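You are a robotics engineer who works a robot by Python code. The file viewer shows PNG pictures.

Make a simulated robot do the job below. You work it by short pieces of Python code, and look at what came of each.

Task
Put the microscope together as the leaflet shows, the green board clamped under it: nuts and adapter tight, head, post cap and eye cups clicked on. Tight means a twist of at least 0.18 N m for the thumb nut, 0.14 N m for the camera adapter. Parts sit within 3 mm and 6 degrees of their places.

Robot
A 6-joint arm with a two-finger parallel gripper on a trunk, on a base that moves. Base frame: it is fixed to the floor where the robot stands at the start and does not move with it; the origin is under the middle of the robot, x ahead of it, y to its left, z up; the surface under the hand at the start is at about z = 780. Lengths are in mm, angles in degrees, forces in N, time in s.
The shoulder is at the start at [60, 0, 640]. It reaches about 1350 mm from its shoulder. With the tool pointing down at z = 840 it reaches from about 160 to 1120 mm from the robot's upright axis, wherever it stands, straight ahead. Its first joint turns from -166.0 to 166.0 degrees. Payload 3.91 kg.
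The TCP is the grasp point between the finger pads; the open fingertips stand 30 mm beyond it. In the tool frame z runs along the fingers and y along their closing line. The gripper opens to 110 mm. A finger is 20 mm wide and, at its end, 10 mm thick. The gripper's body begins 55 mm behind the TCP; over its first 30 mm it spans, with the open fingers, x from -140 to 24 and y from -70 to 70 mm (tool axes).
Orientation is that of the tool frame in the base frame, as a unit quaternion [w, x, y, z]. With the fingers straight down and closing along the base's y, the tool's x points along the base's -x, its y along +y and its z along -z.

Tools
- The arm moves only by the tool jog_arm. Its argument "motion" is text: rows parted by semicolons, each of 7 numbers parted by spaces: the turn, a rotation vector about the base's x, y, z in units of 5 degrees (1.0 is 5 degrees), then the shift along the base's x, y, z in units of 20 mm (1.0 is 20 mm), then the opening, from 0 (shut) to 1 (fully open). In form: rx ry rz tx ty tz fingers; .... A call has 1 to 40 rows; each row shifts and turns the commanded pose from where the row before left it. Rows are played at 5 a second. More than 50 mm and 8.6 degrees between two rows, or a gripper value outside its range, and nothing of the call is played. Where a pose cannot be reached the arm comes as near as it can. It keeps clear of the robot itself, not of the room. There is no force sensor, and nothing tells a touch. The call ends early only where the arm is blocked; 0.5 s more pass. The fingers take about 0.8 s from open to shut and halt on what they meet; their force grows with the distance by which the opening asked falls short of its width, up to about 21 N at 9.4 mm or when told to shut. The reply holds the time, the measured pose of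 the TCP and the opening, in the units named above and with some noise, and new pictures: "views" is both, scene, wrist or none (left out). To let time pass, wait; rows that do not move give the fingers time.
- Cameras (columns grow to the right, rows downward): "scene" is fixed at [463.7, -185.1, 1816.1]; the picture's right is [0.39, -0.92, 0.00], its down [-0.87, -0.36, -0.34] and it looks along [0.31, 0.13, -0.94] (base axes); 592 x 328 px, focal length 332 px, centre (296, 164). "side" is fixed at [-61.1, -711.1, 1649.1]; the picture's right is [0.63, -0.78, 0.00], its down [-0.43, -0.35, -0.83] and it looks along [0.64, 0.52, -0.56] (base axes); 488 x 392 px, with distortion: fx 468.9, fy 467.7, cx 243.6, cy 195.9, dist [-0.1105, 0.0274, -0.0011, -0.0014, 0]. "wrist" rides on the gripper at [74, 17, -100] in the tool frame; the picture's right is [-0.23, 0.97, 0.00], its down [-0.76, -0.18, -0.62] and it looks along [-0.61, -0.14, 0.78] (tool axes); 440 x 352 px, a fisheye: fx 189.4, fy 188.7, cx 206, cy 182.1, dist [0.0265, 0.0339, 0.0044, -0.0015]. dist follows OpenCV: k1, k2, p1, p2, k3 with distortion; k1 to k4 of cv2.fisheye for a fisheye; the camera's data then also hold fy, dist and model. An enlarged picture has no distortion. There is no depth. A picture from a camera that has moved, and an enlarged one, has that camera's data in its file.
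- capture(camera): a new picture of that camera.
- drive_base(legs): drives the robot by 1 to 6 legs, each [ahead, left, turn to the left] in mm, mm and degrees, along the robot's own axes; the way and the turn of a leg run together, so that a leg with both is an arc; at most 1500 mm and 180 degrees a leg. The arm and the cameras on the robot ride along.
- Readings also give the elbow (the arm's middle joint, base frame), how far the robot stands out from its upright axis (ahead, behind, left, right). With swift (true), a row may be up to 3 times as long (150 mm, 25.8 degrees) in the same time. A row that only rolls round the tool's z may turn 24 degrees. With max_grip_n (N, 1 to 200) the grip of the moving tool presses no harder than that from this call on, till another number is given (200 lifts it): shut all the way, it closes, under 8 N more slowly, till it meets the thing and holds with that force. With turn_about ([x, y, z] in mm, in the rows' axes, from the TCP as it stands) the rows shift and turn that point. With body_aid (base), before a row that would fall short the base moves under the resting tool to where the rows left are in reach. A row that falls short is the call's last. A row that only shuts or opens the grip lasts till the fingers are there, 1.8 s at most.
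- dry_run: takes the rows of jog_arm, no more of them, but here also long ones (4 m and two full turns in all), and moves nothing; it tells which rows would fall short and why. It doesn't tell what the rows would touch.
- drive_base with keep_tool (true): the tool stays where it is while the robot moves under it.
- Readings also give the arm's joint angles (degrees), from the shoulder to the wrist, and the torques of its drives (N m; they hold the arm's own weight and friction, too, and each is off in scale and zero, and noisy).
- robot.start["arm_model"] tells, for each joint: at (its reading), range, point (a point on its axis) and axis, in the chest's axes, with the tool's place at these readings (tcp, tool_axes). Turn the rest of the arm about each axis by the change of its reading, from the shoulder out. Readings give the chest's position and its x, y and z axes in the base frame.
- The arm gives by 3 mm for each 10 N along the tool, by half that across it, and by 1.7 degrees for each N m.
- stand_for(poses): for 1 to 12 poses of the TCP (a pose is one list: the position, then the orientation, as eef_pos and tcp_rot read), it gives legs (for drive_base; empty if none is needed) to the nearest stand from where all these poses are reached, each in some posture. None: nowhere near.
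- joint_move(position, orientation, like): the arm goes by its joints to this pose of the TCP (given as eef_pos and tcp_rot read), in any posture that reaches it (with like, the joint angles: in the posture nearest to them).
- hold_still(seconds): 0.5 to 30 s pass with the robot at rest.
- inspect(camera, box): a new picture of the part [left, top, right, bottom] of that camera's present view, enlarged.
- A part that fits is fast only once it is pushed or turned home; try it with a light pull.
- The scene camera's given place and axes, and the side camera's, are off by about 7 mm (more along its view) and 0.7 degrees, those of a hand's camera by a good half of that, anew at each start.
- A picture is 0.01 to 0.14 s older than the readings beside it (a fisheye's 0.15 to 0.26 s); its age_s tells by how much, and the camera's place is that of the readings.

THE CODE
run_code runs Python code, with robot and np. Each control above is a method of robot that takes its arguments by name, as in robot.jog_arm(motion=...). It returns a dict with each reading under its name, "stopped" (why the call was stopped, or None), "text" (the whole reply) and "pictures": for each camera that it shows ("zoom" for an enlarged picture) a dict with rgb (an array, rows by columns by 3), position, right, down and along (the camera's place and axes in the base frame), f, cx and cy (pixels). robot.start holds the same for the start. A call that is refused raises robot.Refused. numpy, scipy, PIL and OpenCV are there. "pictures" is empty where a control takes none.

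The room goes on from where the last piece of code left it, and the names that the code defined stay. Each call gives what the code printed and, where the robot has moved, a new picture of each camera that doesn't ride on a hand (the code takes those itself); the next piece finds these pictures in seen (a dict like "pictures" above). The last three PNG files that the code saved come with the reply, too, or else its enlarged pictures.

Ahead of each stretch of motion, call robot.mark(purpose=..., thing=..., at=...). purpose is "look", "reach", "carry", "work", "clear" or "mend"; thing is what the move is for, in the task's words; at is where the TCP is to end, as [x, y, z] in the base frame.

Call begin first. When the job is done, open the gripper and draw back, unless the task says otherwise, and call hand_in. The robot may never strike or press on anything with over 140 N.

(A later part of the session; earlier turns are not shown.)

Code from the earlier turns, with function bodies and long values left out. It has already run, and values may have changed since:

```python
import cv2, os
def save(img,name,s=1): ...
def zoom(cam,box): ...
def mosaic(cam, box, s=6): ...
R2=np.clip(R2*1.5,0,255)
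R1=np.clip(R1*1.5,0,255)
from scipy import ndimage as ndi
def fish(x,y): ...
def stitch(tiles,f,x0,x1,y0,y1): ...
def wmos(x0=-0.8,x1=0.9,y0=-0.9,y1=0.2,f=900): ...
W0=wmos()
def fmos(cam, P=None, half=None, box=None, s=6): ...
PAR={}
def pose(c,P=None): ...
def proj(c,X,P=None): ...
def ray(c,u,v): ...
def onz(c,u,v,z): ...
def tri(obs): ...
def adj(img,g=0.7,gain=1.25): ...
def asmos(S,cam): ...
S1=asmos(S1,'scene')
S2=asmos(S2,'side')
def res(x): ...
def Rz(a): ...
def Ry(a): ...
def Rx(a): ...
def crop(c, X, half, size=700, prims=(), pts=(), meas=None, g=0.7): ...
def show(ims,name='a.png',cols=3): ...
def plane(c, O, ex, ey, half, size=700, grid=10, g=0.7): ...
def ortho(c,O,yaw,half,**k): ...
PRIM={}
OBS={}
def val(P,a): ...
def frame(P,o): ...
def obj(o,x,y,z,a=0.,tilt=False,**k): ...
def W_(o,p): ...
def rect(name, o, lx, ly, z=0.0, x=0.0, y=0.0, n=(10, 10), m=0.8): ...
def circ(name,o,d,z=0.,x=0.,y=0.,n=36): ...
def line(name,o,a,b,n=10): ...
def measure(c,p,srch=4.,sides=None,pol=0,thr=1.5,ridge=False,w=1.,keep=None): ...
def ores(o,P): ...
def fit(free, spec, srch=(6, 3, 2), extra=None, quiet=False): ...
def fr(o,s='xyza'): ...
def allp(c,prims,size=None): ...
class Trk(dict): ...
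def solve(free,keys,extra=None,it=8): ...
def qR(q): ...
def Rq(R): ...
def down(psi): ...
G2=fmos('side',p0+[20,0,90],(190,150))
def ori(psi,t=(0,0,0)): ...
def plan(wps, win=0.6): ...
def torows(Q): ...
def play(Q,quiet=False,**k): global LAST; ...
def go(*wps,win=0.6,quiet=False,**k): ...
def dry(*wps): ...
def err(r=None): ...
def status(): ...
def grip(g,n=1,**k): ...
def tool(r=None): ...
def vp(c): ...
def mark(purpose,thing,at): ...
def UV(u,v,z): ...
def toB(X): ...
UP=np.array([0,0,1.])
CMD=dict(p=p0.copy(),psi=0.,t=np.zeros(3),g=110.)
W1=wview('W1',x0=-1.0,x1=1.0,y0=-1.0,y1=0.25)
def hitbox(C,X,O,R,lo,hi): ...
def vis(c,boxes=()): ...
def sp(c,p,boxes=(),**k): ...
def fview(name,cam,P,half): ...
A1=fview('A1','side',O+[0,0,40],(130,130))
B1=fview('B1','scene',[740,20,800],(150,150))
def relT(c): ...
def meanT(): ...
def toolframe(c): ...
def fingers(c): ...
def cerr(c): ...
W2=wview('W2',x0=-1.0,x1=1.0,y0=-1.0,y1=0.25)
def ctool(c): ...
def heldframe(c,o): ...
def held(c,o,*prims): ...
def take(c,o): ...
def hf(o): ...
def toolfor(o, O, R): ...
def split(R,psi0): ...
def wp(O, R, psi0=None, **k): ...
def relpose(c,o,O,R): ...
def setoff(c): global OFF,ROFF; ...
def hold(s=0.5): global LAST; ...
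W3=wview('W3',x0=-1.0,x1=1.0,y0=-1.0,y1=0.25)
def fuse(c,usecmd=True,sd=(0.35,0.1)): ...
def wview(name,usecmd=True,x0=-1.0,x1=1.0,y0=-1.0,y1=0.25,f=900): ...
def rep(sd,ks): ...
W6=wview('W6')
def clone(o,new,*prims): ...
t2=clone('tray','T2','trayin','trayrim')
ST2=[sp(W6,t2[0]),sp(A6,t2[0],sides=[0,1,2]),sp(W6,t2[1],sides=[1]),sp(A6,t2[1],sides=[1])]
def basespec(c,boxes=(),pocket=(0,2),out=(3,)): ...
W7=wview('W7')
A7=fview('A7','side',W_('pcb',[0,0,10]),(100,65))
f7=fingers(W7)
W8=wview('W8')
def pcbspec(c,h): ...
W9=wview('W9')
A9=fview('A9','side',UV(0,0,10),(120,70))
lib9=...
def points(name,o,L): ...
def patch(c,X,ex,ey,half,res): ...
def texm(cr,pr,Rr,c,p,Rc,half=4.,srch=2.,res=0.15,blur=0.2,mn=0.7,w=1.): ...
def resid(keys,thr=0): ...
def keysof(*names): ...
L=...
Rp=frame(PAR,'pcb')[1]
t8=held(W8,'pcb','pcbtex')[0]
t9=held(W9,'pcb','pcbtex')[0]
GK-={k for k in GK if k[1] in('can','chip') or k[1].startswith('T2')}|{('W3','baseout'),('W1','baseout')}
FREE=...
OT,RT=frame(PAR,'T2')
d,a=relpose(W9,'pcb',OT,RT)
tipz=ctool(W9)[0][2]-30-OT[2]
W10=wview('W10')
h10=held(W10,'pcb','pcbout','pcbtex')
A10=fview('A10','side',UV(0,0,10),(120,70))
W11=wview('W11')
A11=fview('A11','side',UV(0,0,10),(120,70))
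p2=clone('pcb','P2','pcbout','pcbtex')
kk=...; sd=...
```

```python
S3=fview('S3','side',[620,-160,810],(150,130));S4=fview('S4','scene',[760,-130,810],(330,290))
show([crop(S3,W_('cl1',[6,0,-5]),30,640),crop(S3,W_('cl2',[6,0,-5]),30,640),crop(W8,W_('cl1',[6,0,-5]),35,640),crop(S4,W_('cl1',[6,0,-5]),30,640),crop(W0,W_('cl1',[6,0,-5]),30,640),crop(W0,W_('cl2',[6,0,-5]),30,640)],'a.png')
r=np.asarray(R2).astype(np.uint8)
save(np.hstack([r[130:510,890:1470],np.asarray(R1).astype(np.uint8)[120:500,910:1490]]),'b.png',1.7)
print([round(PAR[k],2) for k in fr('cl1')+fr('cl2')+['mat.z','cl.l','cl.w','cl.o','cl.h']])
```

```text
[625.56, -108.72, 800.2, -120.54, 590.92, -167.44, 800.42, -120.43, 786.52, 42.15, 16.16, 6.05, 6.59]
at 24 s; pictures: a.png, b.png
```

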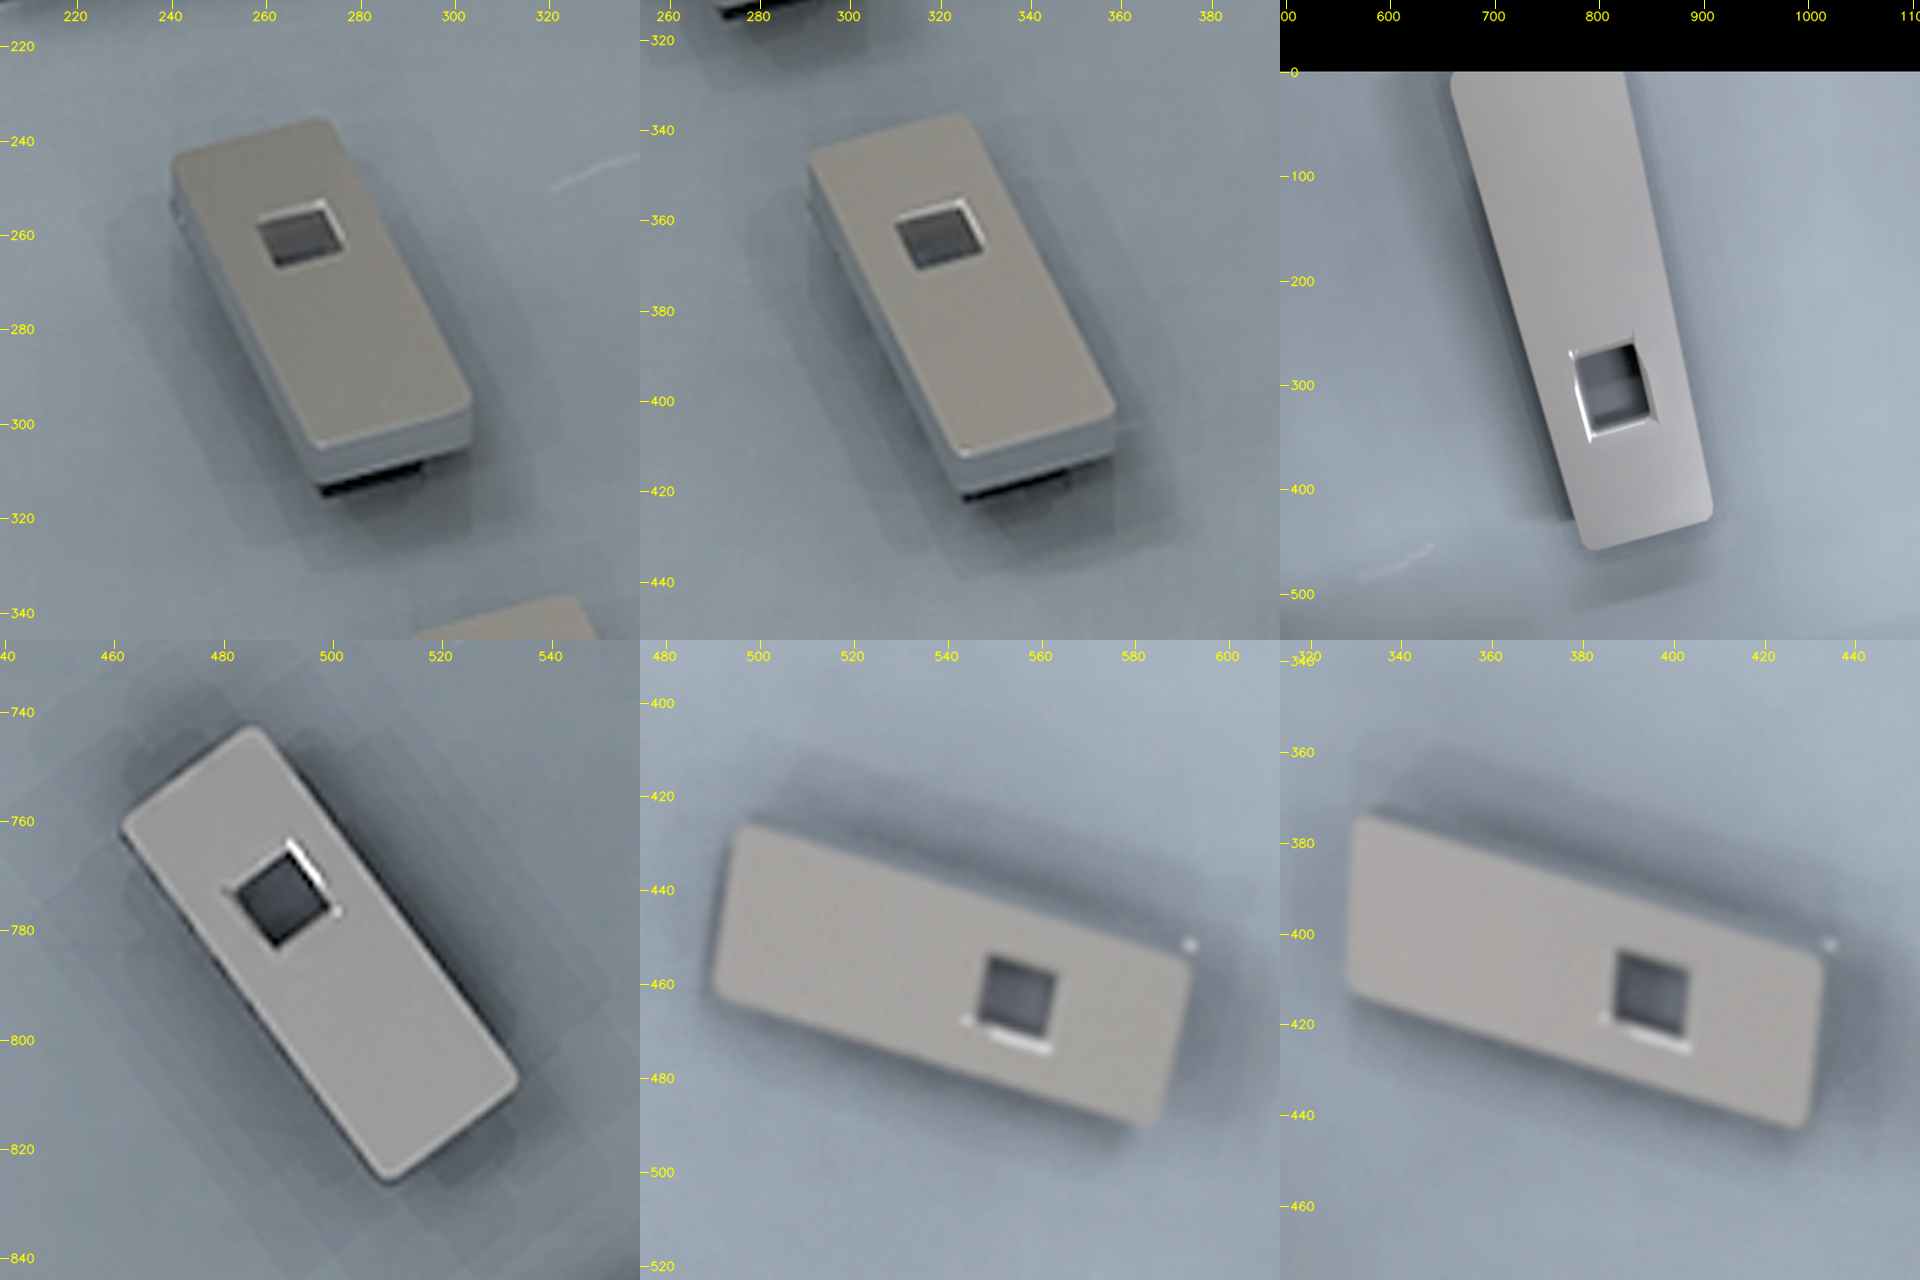

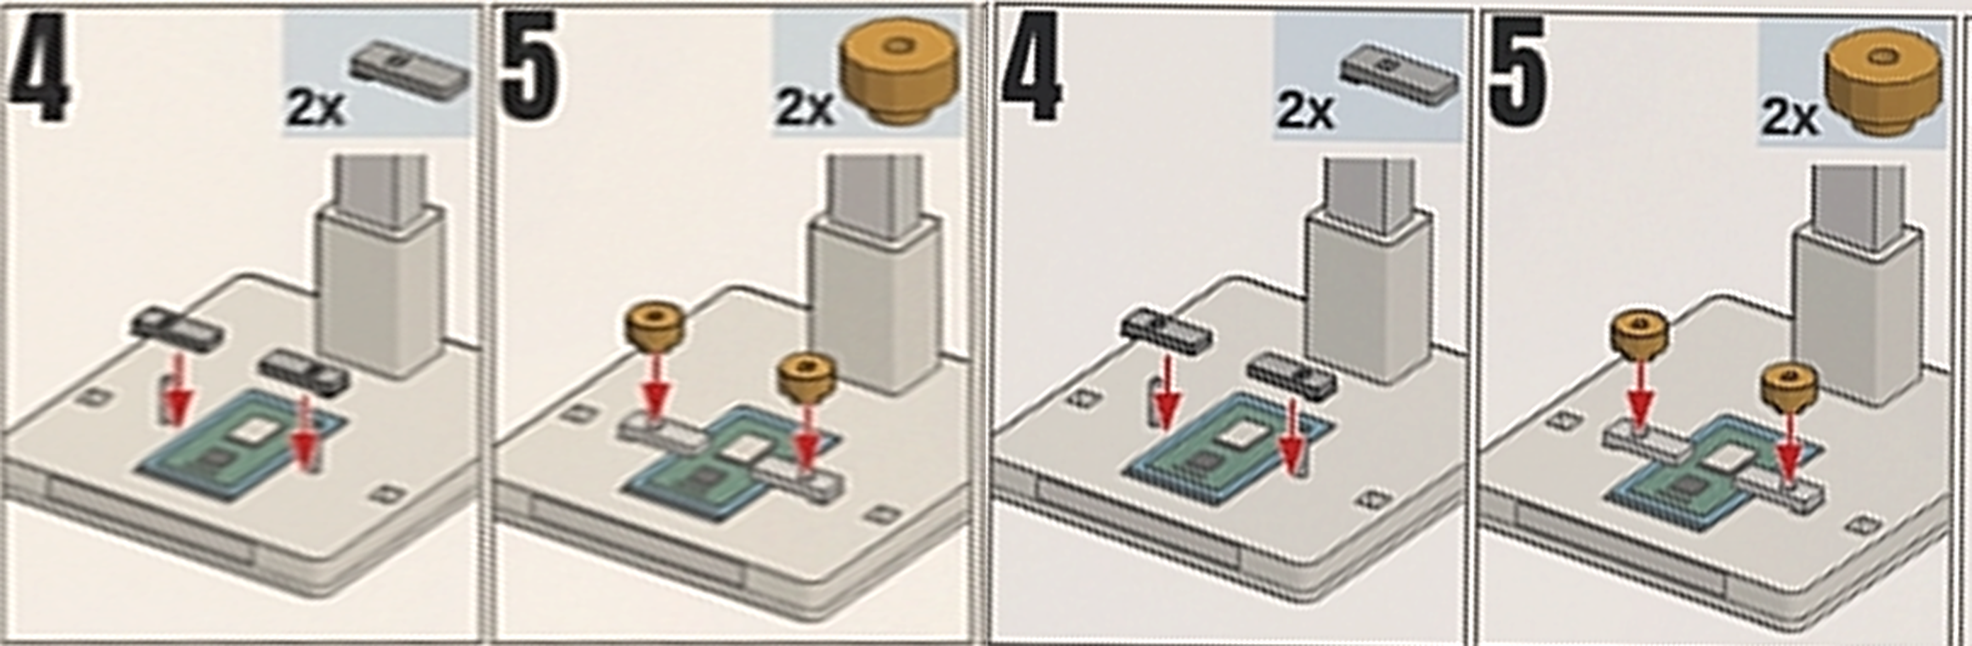

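```python
O0,R0=ctool(W0)
def onplane(c,u,v,O,n):
    C,d=ray(c,u,v);return C+d*((O-C)@n)/(d@n)
for nm,(u,v),y in [('lens',(703,435),0),('lensR',(722,432),0),('cu side low',(748,434),-35),('cu side out',(796,385),-35),('cu side top',(755,262),-35),('cu side in',(712,300),-35),('cu far low',(635,420),35)]:
    print(nm,(onplane(G2,u,v,O0+y*R0[:,1],R0[:,1])-O0)@R0)
O1,R1_=ctool(W1)
A1c=adj(A1['rgb']);B1c=adj(B1['rgb'])
show([crop(A1,O1+R1_@[85,20,-110],35,640),crop(B1,O1+R1_@[85,20,-110],35,640),crop(G2,O0+R0@[85,20,-110],35,640)],'a.png')
lp=[tri([(S1,*a),(S2,*b)])[0] for a,b in(((727,1152),(471,1106)),((862,1046),(664,1051)))];print(lp,[toB(p) for p in lp])
show([crop(c,p+[15,-8,20],55,640) for p in lp for c in(S3,S4,W0)],'b.png')
```

```text
lens [-129.63   -0.    -32.39]
lensR [-141.69   -0.    -29.1 ]
cu side low [-116.92  -35.    -48.59]
cu side out [-147.55  -35.    -58.69]
cu side top [-122.65  -35.   -120.04]
cu side in [ -96.73  -35.   -113.12]
cu far low [-126.64   35.    -29.68]
[array([ 558.48, -243.94,  815.94]), array([ 631.2 , -287.05,  816.  ])] [array([ -27.04, -445.13,    9.28]), array([  57.49, -445.29,    9.34])]
at 24 s; pictures: a.png, b.png
```

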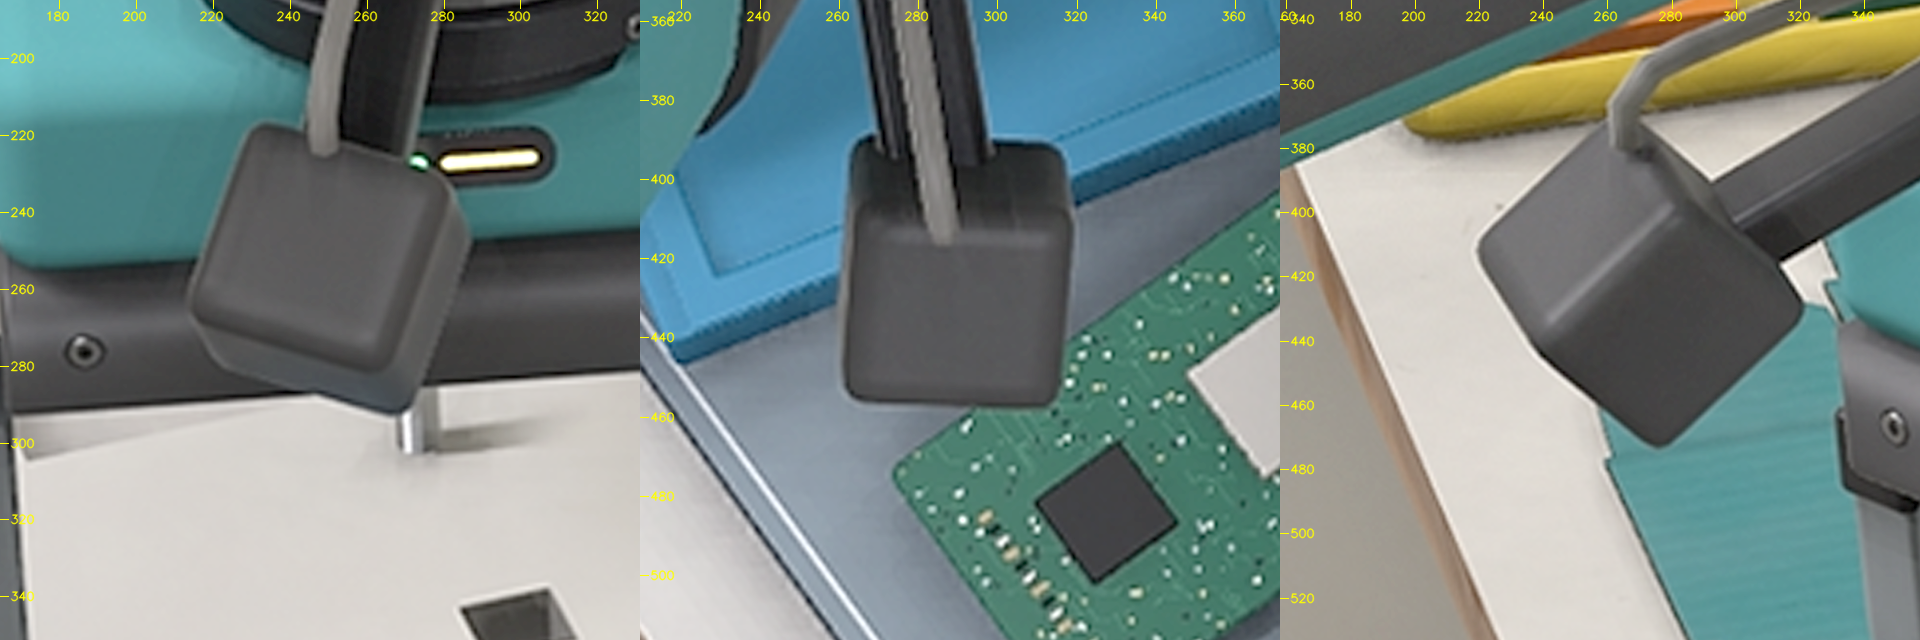

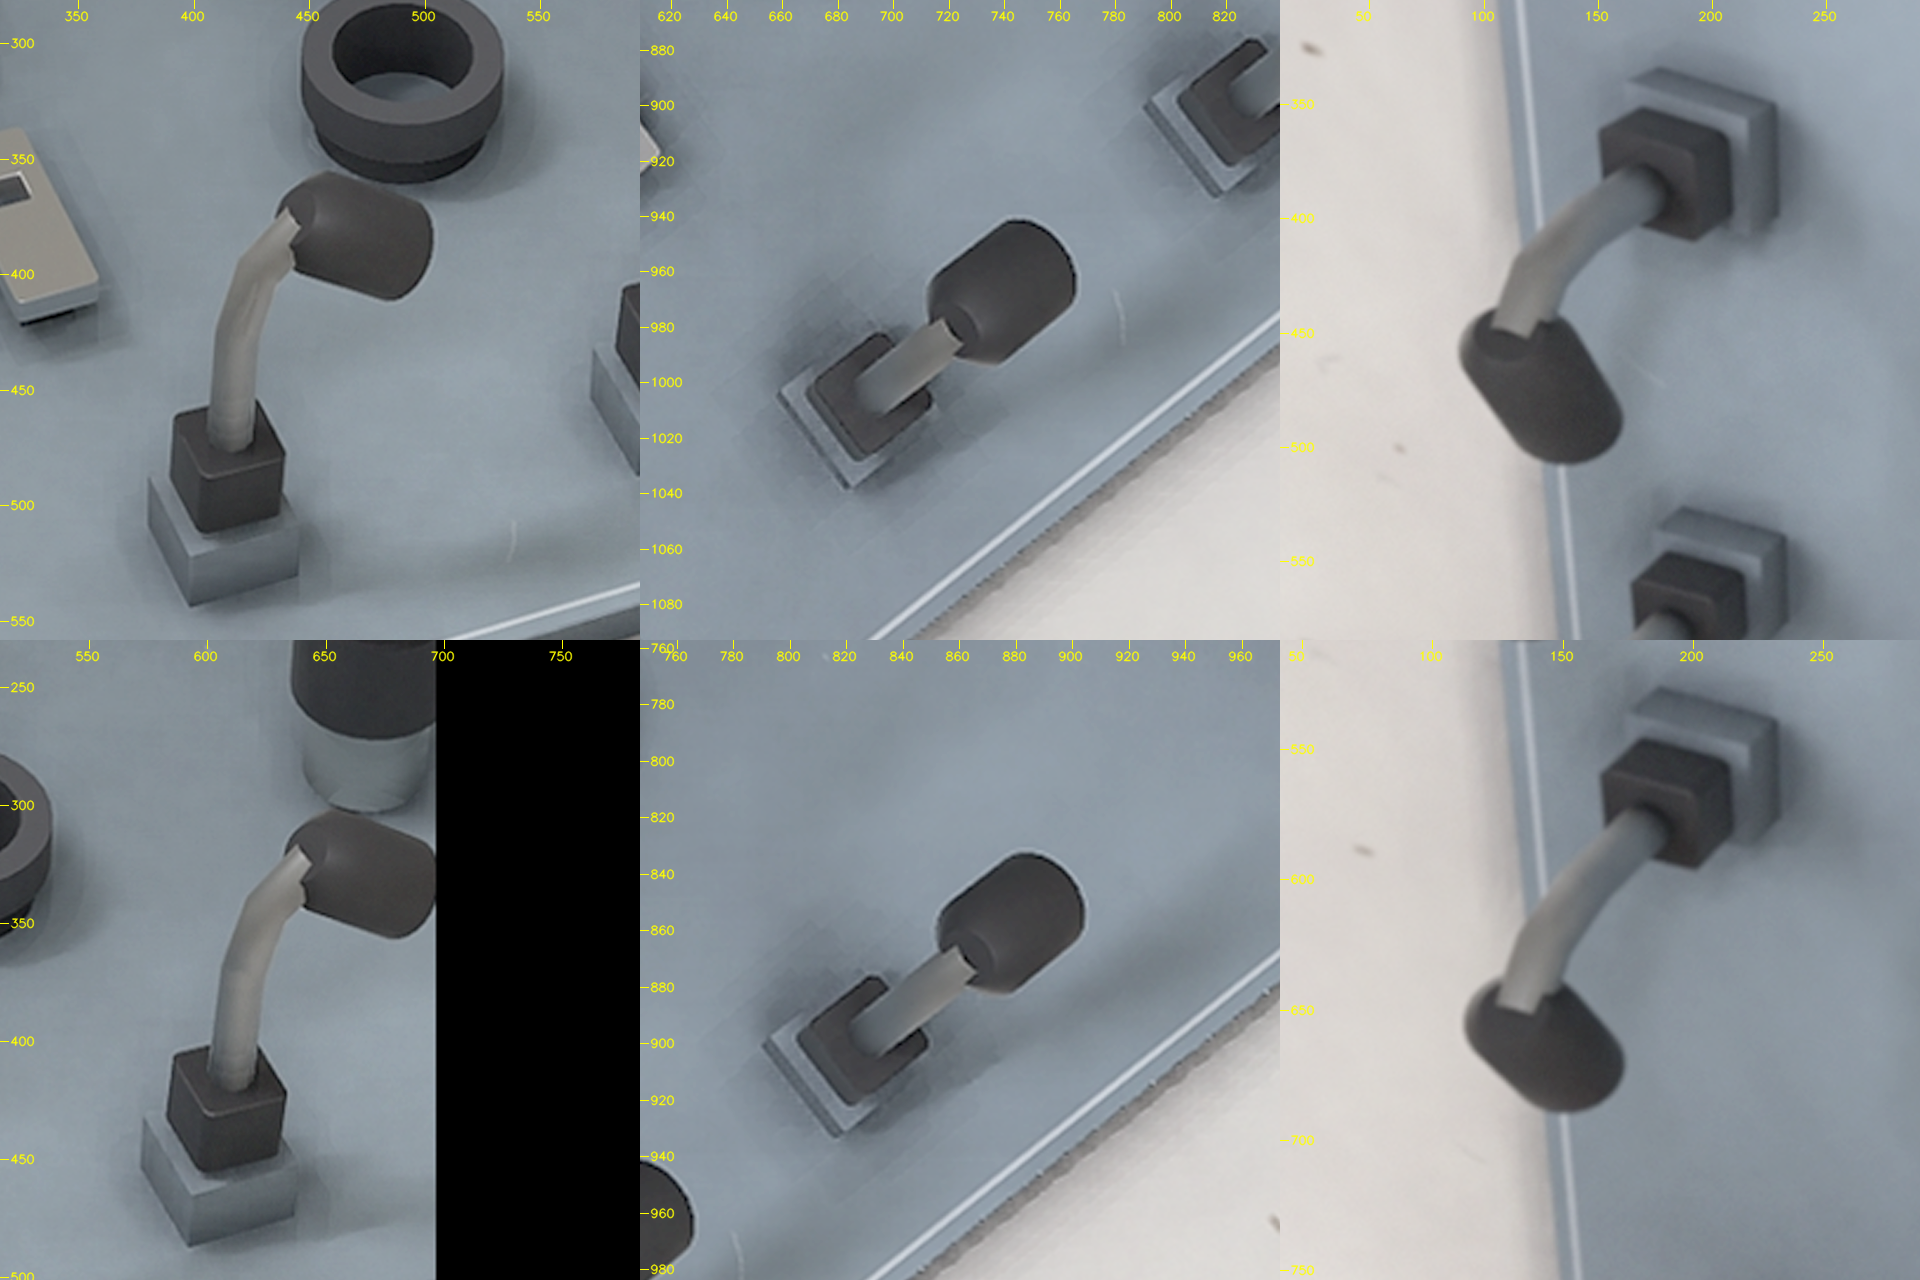

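```python
for nm,a,b in [('top outer',(500,376),(752,265)),('low outer',(544,437),(794,388)),('low inner',(512,520),(747,433)),('top inner',(468,448),(711,296)),('bolt',(397,447),(653,250))]:
    X,e=tri([(S1,*a),(G2,*b)]);print(nm,(X-O0)@R0,e)
for nm,a,b in [('back low +y',(216,265),(264,453)),('back low -y',(264,279),(314,455)),('back up +y',(232,220),(264,412)),('back up -y',(277,231),(317,413))]:
    X,e=tri([(A1,*a),(B1,*b)]);print(nm,(X-O1)@R1_,e)
X,e=tri([(S3,448,375),(S4,724,982)]);print('lamp head rear',X,toB(X),e)
X,e=tri([(S3,460,356),(W0,97,460)]);print('lamp top',X,toB(X),e)
```

```text
top outer [-127.89  -30.45 -116.06] [1.07, 1.07]
low outer [-135.08  -44.33  -64.8 ] [0.2, 0.2]
low inner [-104.45  -45.07  -56.98] [0.05, 0.05]
top inner [-102.09  -30.55 -111.8 ] [0.5, 0.5]
bolt [ -86.65  -14.17 -131.28] [0.34, 0.34]
back low +y [  89.14   33.36 -115.65] [0.08, 0.08]
back low -y [  97.57   13.91 -112.75] [0.02, 0.02]
back up +y [  75.84   26.21 -128.69] [0.95, 0.95]
back up -y [  84.71    6.79 -127.63] [0.25, 0.25]
lamp head rear [ 568.7  -251.08  863.76] [ -14.62 -446.08   57.09] [0.52, 0.52]
lamp top [ 570.99 -252.85  871.3 ] [ -11.74 -446.45   64.64] [2.74, 2.74]
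at 24 s; pictures: none, as the robot has not moved
```

```python
pts0={'arm':tri([(S1,560,190),(S2,570,375)])[0],'collar':tri([(S1,604,528),(S2,537,608)])[0],'cap':tri([(S1,690,638),(S2,598,718)])[0],'body':tri([(S1,744,381),(S2,712,482)])[0],'head':tri([(S1,860,590),(S2,800,690)])[0],'adap':tri([(S1,1003,713),(S2,920,812)])[0],'red':tri([(S1,1076,835),(S2,972,904)])[0]}
for k,v in pts0.items(): print(k,v,toB(v))
show([crop(c,pts0['arm']+[-10,-20,-25],100,950) for c in (S1,S2)],'a.png')
show([crop(c,pts0[k]+[0,0,-20],60,800) for k in('body','head') for c in (S1,S2)],'b.png',2)
show([crop(c,pts0[k]+[0,0,-10],38,480) for c in (S1,S2) for k in('collar','cap','adap','red')],'c.png',4)
```

```text
arm [1009.24   34.37  828.85] [219.66  23.68  22.18]
collar [836.34 -67.5  816.9 ] [ 122.55 -151.94   10.23]
cap [ 800.62 -131.67  802.6 ] [ 124.41 -225.37   -4.07]
body [ 924.58 -109.35  863.09] [ 219.81 -143.13   56.42]
head [ 854.87 -207.09  822.9 ] [ 209.47 -262.73   16.24]
adap [ 818.35 -296.46  821.63] [ 223.45 -358.26   14.96]
red [ 768.06 -349.34  833.35] [ 207.01 -429.36   26.69]
at 24 s; pictures: a.png, b.png, c.png
```

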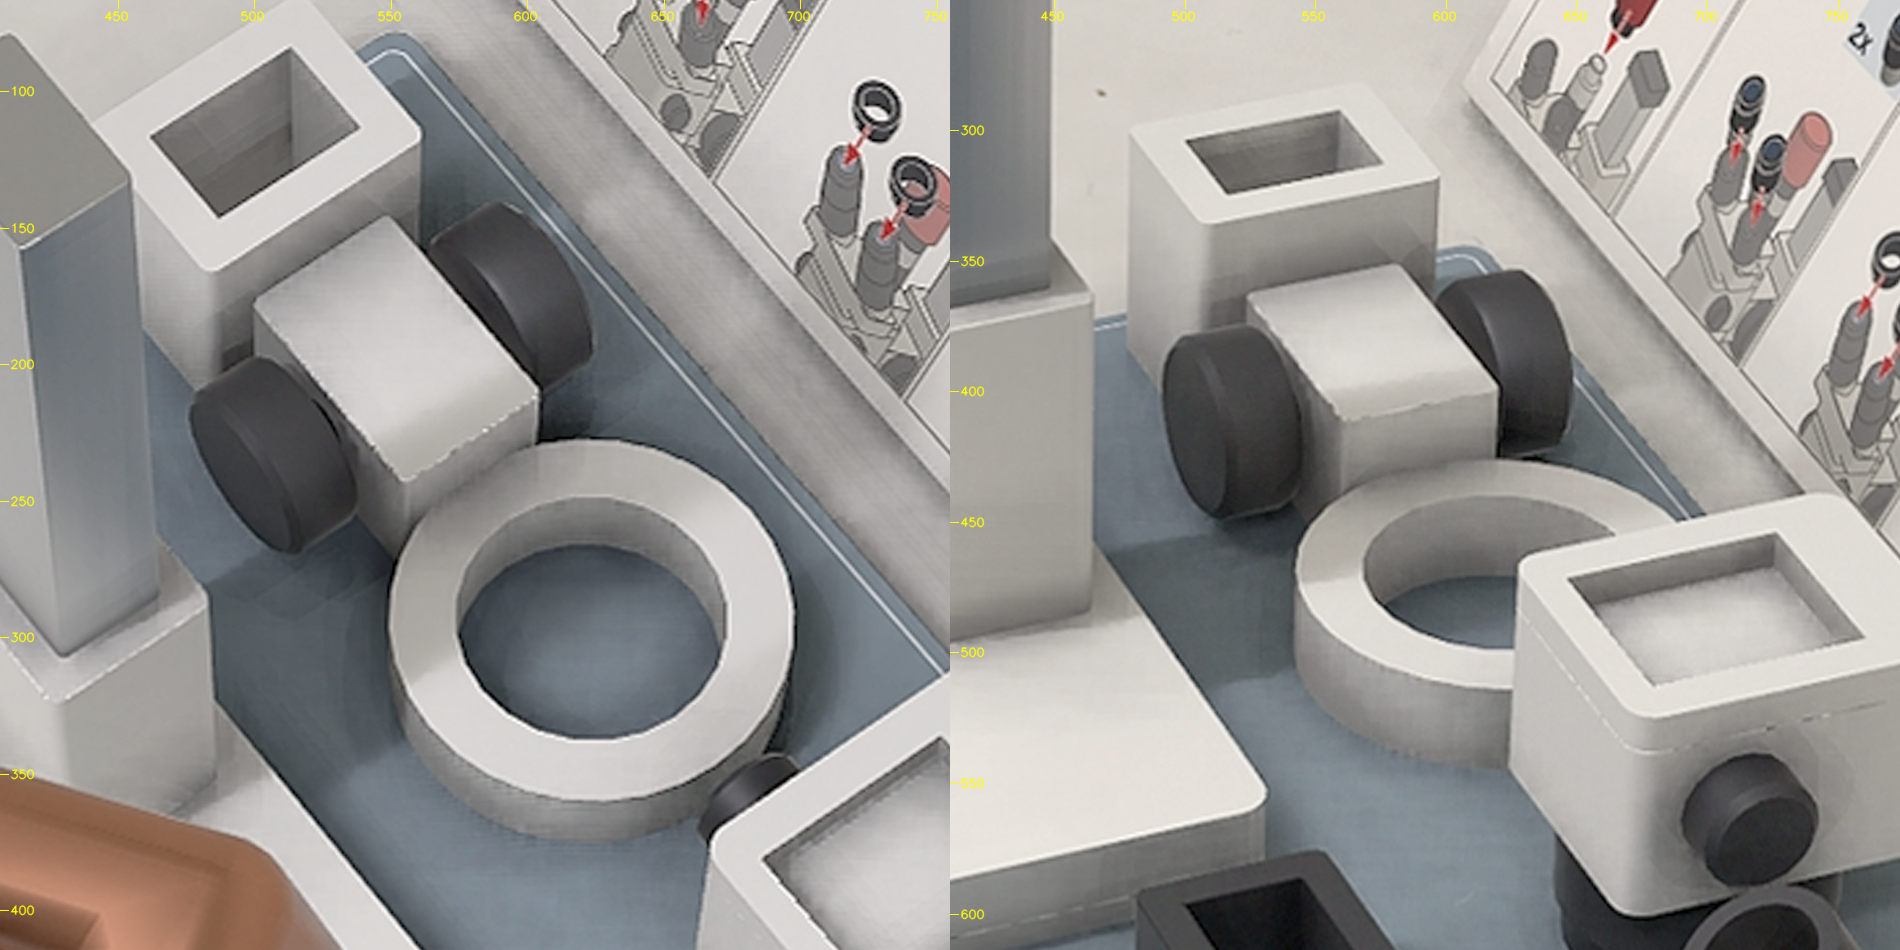

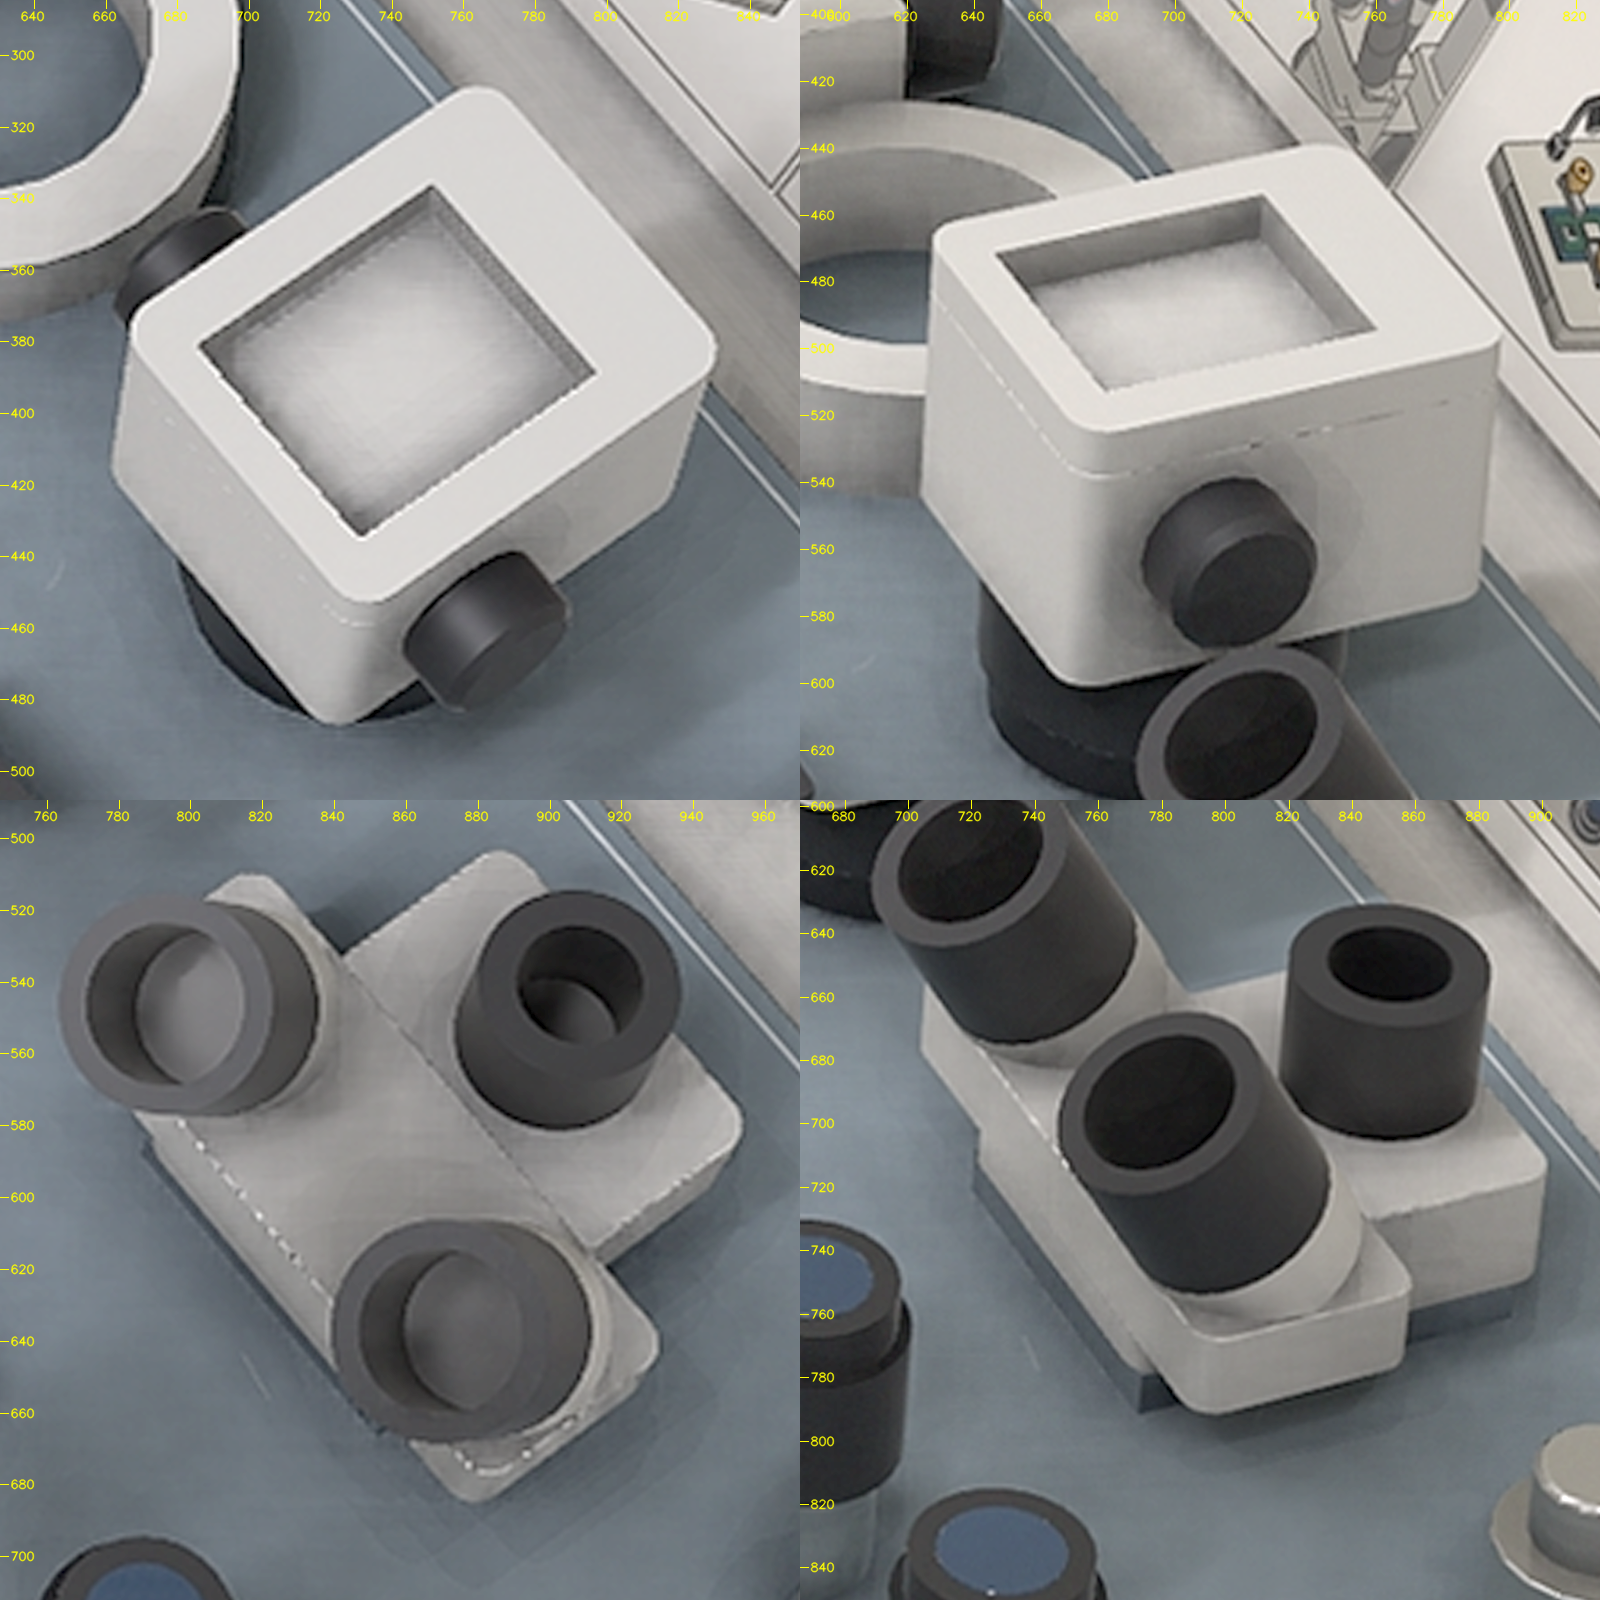

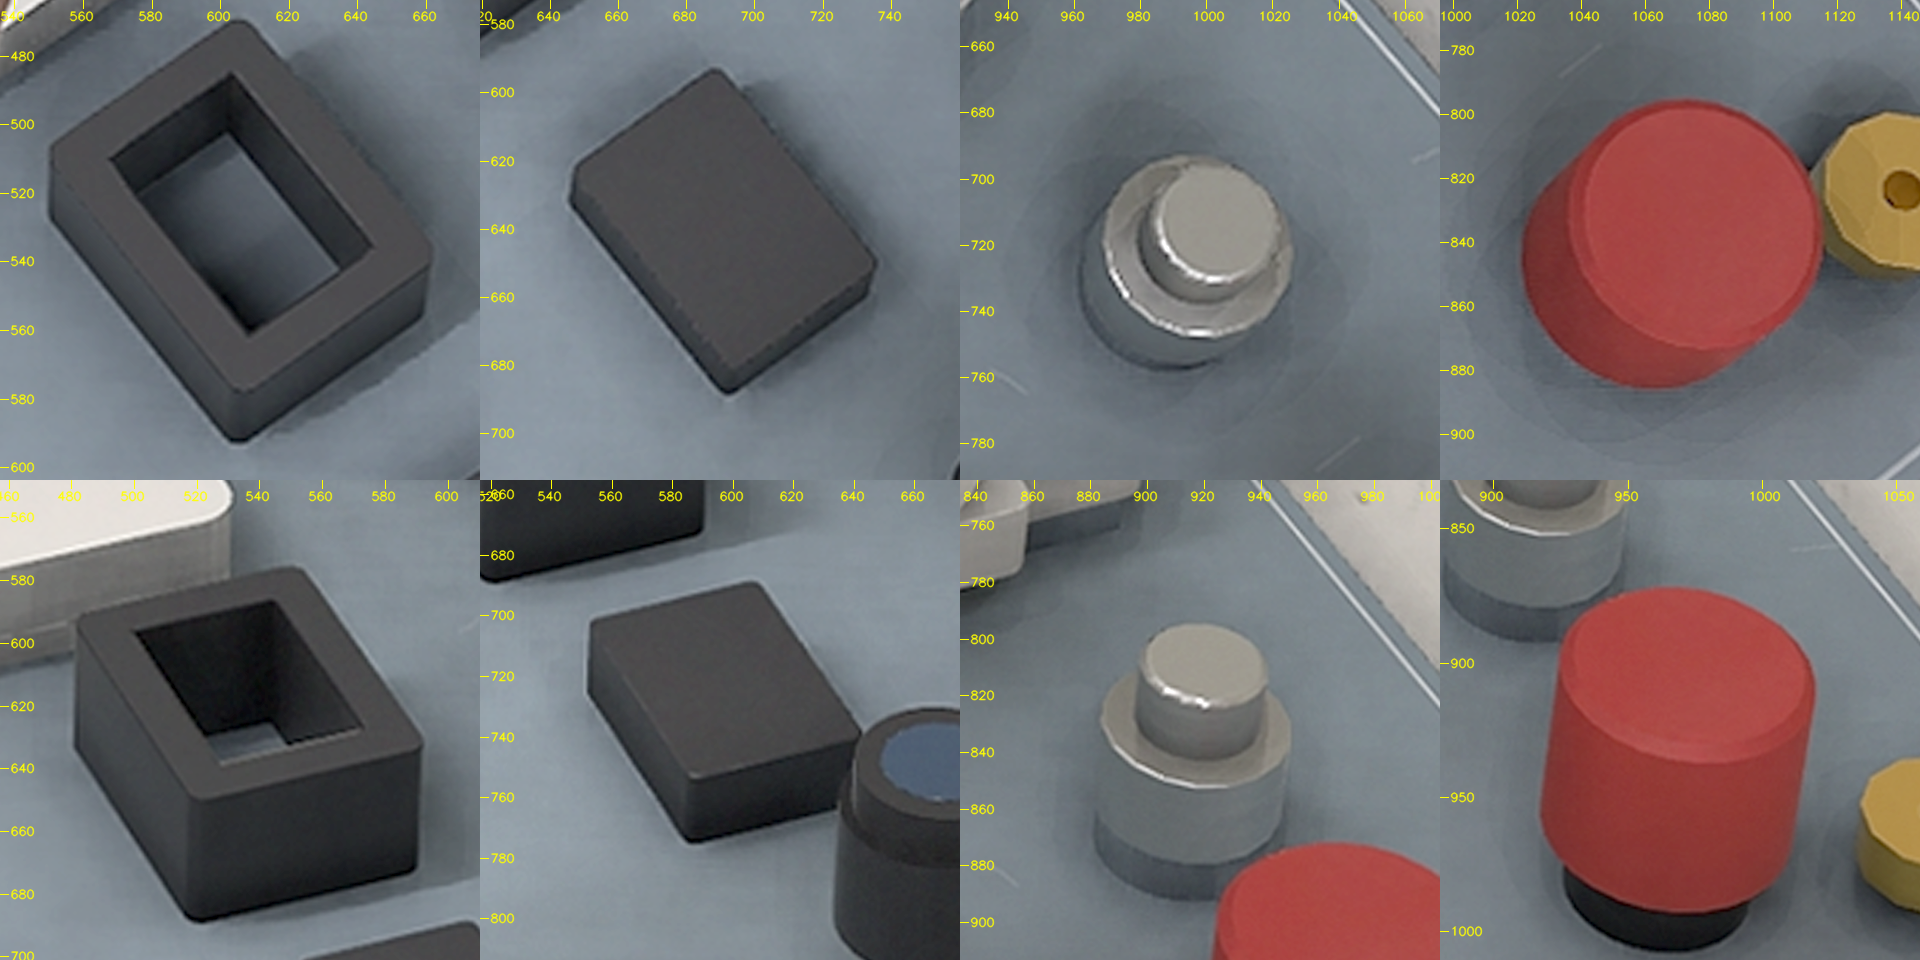

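```python
A0=PAR['base.a']
def corners(a,b):
    X=np.array([tri([(S1,*p),(S2,*q)])[0] for p,q in zip(a,b)]);print(toB(X).round(1).tolist());return X.mean(0)
c=corners([(462,116),(513,84),(538,113),(487,146)],[(501,304),(559,293),(575,312),(516,324)])
obj('arm',*c,A0+90,hl=25,hw=37,l=44,w=56,rx=-117,rz=-30,ri=52,ro=78,bz=-16,bw=36,bx=-52,bl=56)
print('ring',toB(tri([(S1,623,292),(S2,618,469)])[0]));corners([(500,175),(548,145),(604,210),(556,242)],[(524,363),(582,351),(620,398),(560,410)])
c=corners([(686,381),(751,336),(797,389),(731,435)],[(646,472),(726,455),(760,494),(680,513)]);obj('body',*c,A0,hl=42,hw=42,l=68,w=58,ox=5)
c=corners([(567,510),(603,485),(645,536),(608,562)],[(500,596),(545,587),(573,627),(527,639)]);obj('col',*c,A0,hl=25,hw=37,l=40,w=52)
c=corners([(646,621),(689,592),(737,650),(693,678)],[(552,702),(607,688),(642,740),(586,754)]);obj('cap',*c,A0,l=30,w=42)
for nm,a,b in(('tubeL',(793,546),(720,617)),('tubeR',(870,638),(780,693)),('port',(908,541),(852,651))): print(nm,toB(tri([(S1,*a),(S2,*b)])[0]))
corners([(889,502),(958,580),(932,645),(884,680),(818,508)],[(845,650),(903,711),(860,749),(794,769),(765,662)])
PAR['arm.rz']=tri([(S1,623,292),(S2,618,469)])[0][2]-PAR['arm.z']
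rect('armhole','arm','arm.hl','arm.hw',n=(6,8));rect('armtop','arm','arm.l','arm.w',n=(8,8),m=.7);circ('ringin','arm','arm.ri',z='arm.rz',x='arm.rx');circ('ringout','arm','arm.ro',z='arm.rz',x='arm.rx')
rect('bodyhole','body','body.hl','body.hw');rect('bodytop','body','body.l','body.w',x='body.ox',m=.7)
rect('colhole','col','col.hl','col.hw',n=(6,8));rect('coltop','col','col.l','col.w',n=(8,8),m=.75);rect('captop','cap','cap.l','cap.w',n=(8,8),m=.75)
S1['occ']=S1['occ'][:2];S2['occ']=[S2['occ'][0],S2['occ'][2]]
show([crop(c,W_('arm',[-60,0,-20]),110,900,['armhole','armtop','ringin','ringout','bodyhole','bodytop']) for c in (S4,S2)]+[crop(c,W_('col',[30,-30,0]),80,900,['colhole','coltop','captop','bodyhole','bodytop']) for c in (S4,S2)],cols=2)
```

```text
[[202.0, 88.9, 34.4], [237.8, 88.9, 34.1], [237.1, 64.3, 35.5], [201.2, 64.1, 35.5]]
ring [218.91 -40.33  -0.16]
[[203.0, 55.1, 14.7], [237.2, 54.1, 15.5], [236.9, 0.8, 16.2], [201.8, 0.4, 16.9]]
[[193.4, -125.1, 57.8], [237.7, -124.7, 57.1], [237.2, -163.8, 58.6], [193.5, -163.6, 57.8]]
[[113.0, -129.8, 5.0], [137.8, -129.4, 3.8], [137.2, -167.1, 5.7], [112.5, -166.9, 4.8]]
[[111.3, -202.7, -7.4], [139.7, -203.8, -6.0], [140.0, -244.8, -6.8], [112.0, -242.7, -8.8]]
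tubeL [ 185.78 -227.28   41.35]
tubeR [ 185.46 -290.11   42.46]
port [ 240.74 -258.34   28.37]
[[255.3, -230.1, 4.8], [254.3, -287.8, 10.5], [219.5, -307.9, 13.1], [187.0, -307.1, 10.4], [226.9, -205.5, -12.4]]
at 24 s; pictures: a.png
```

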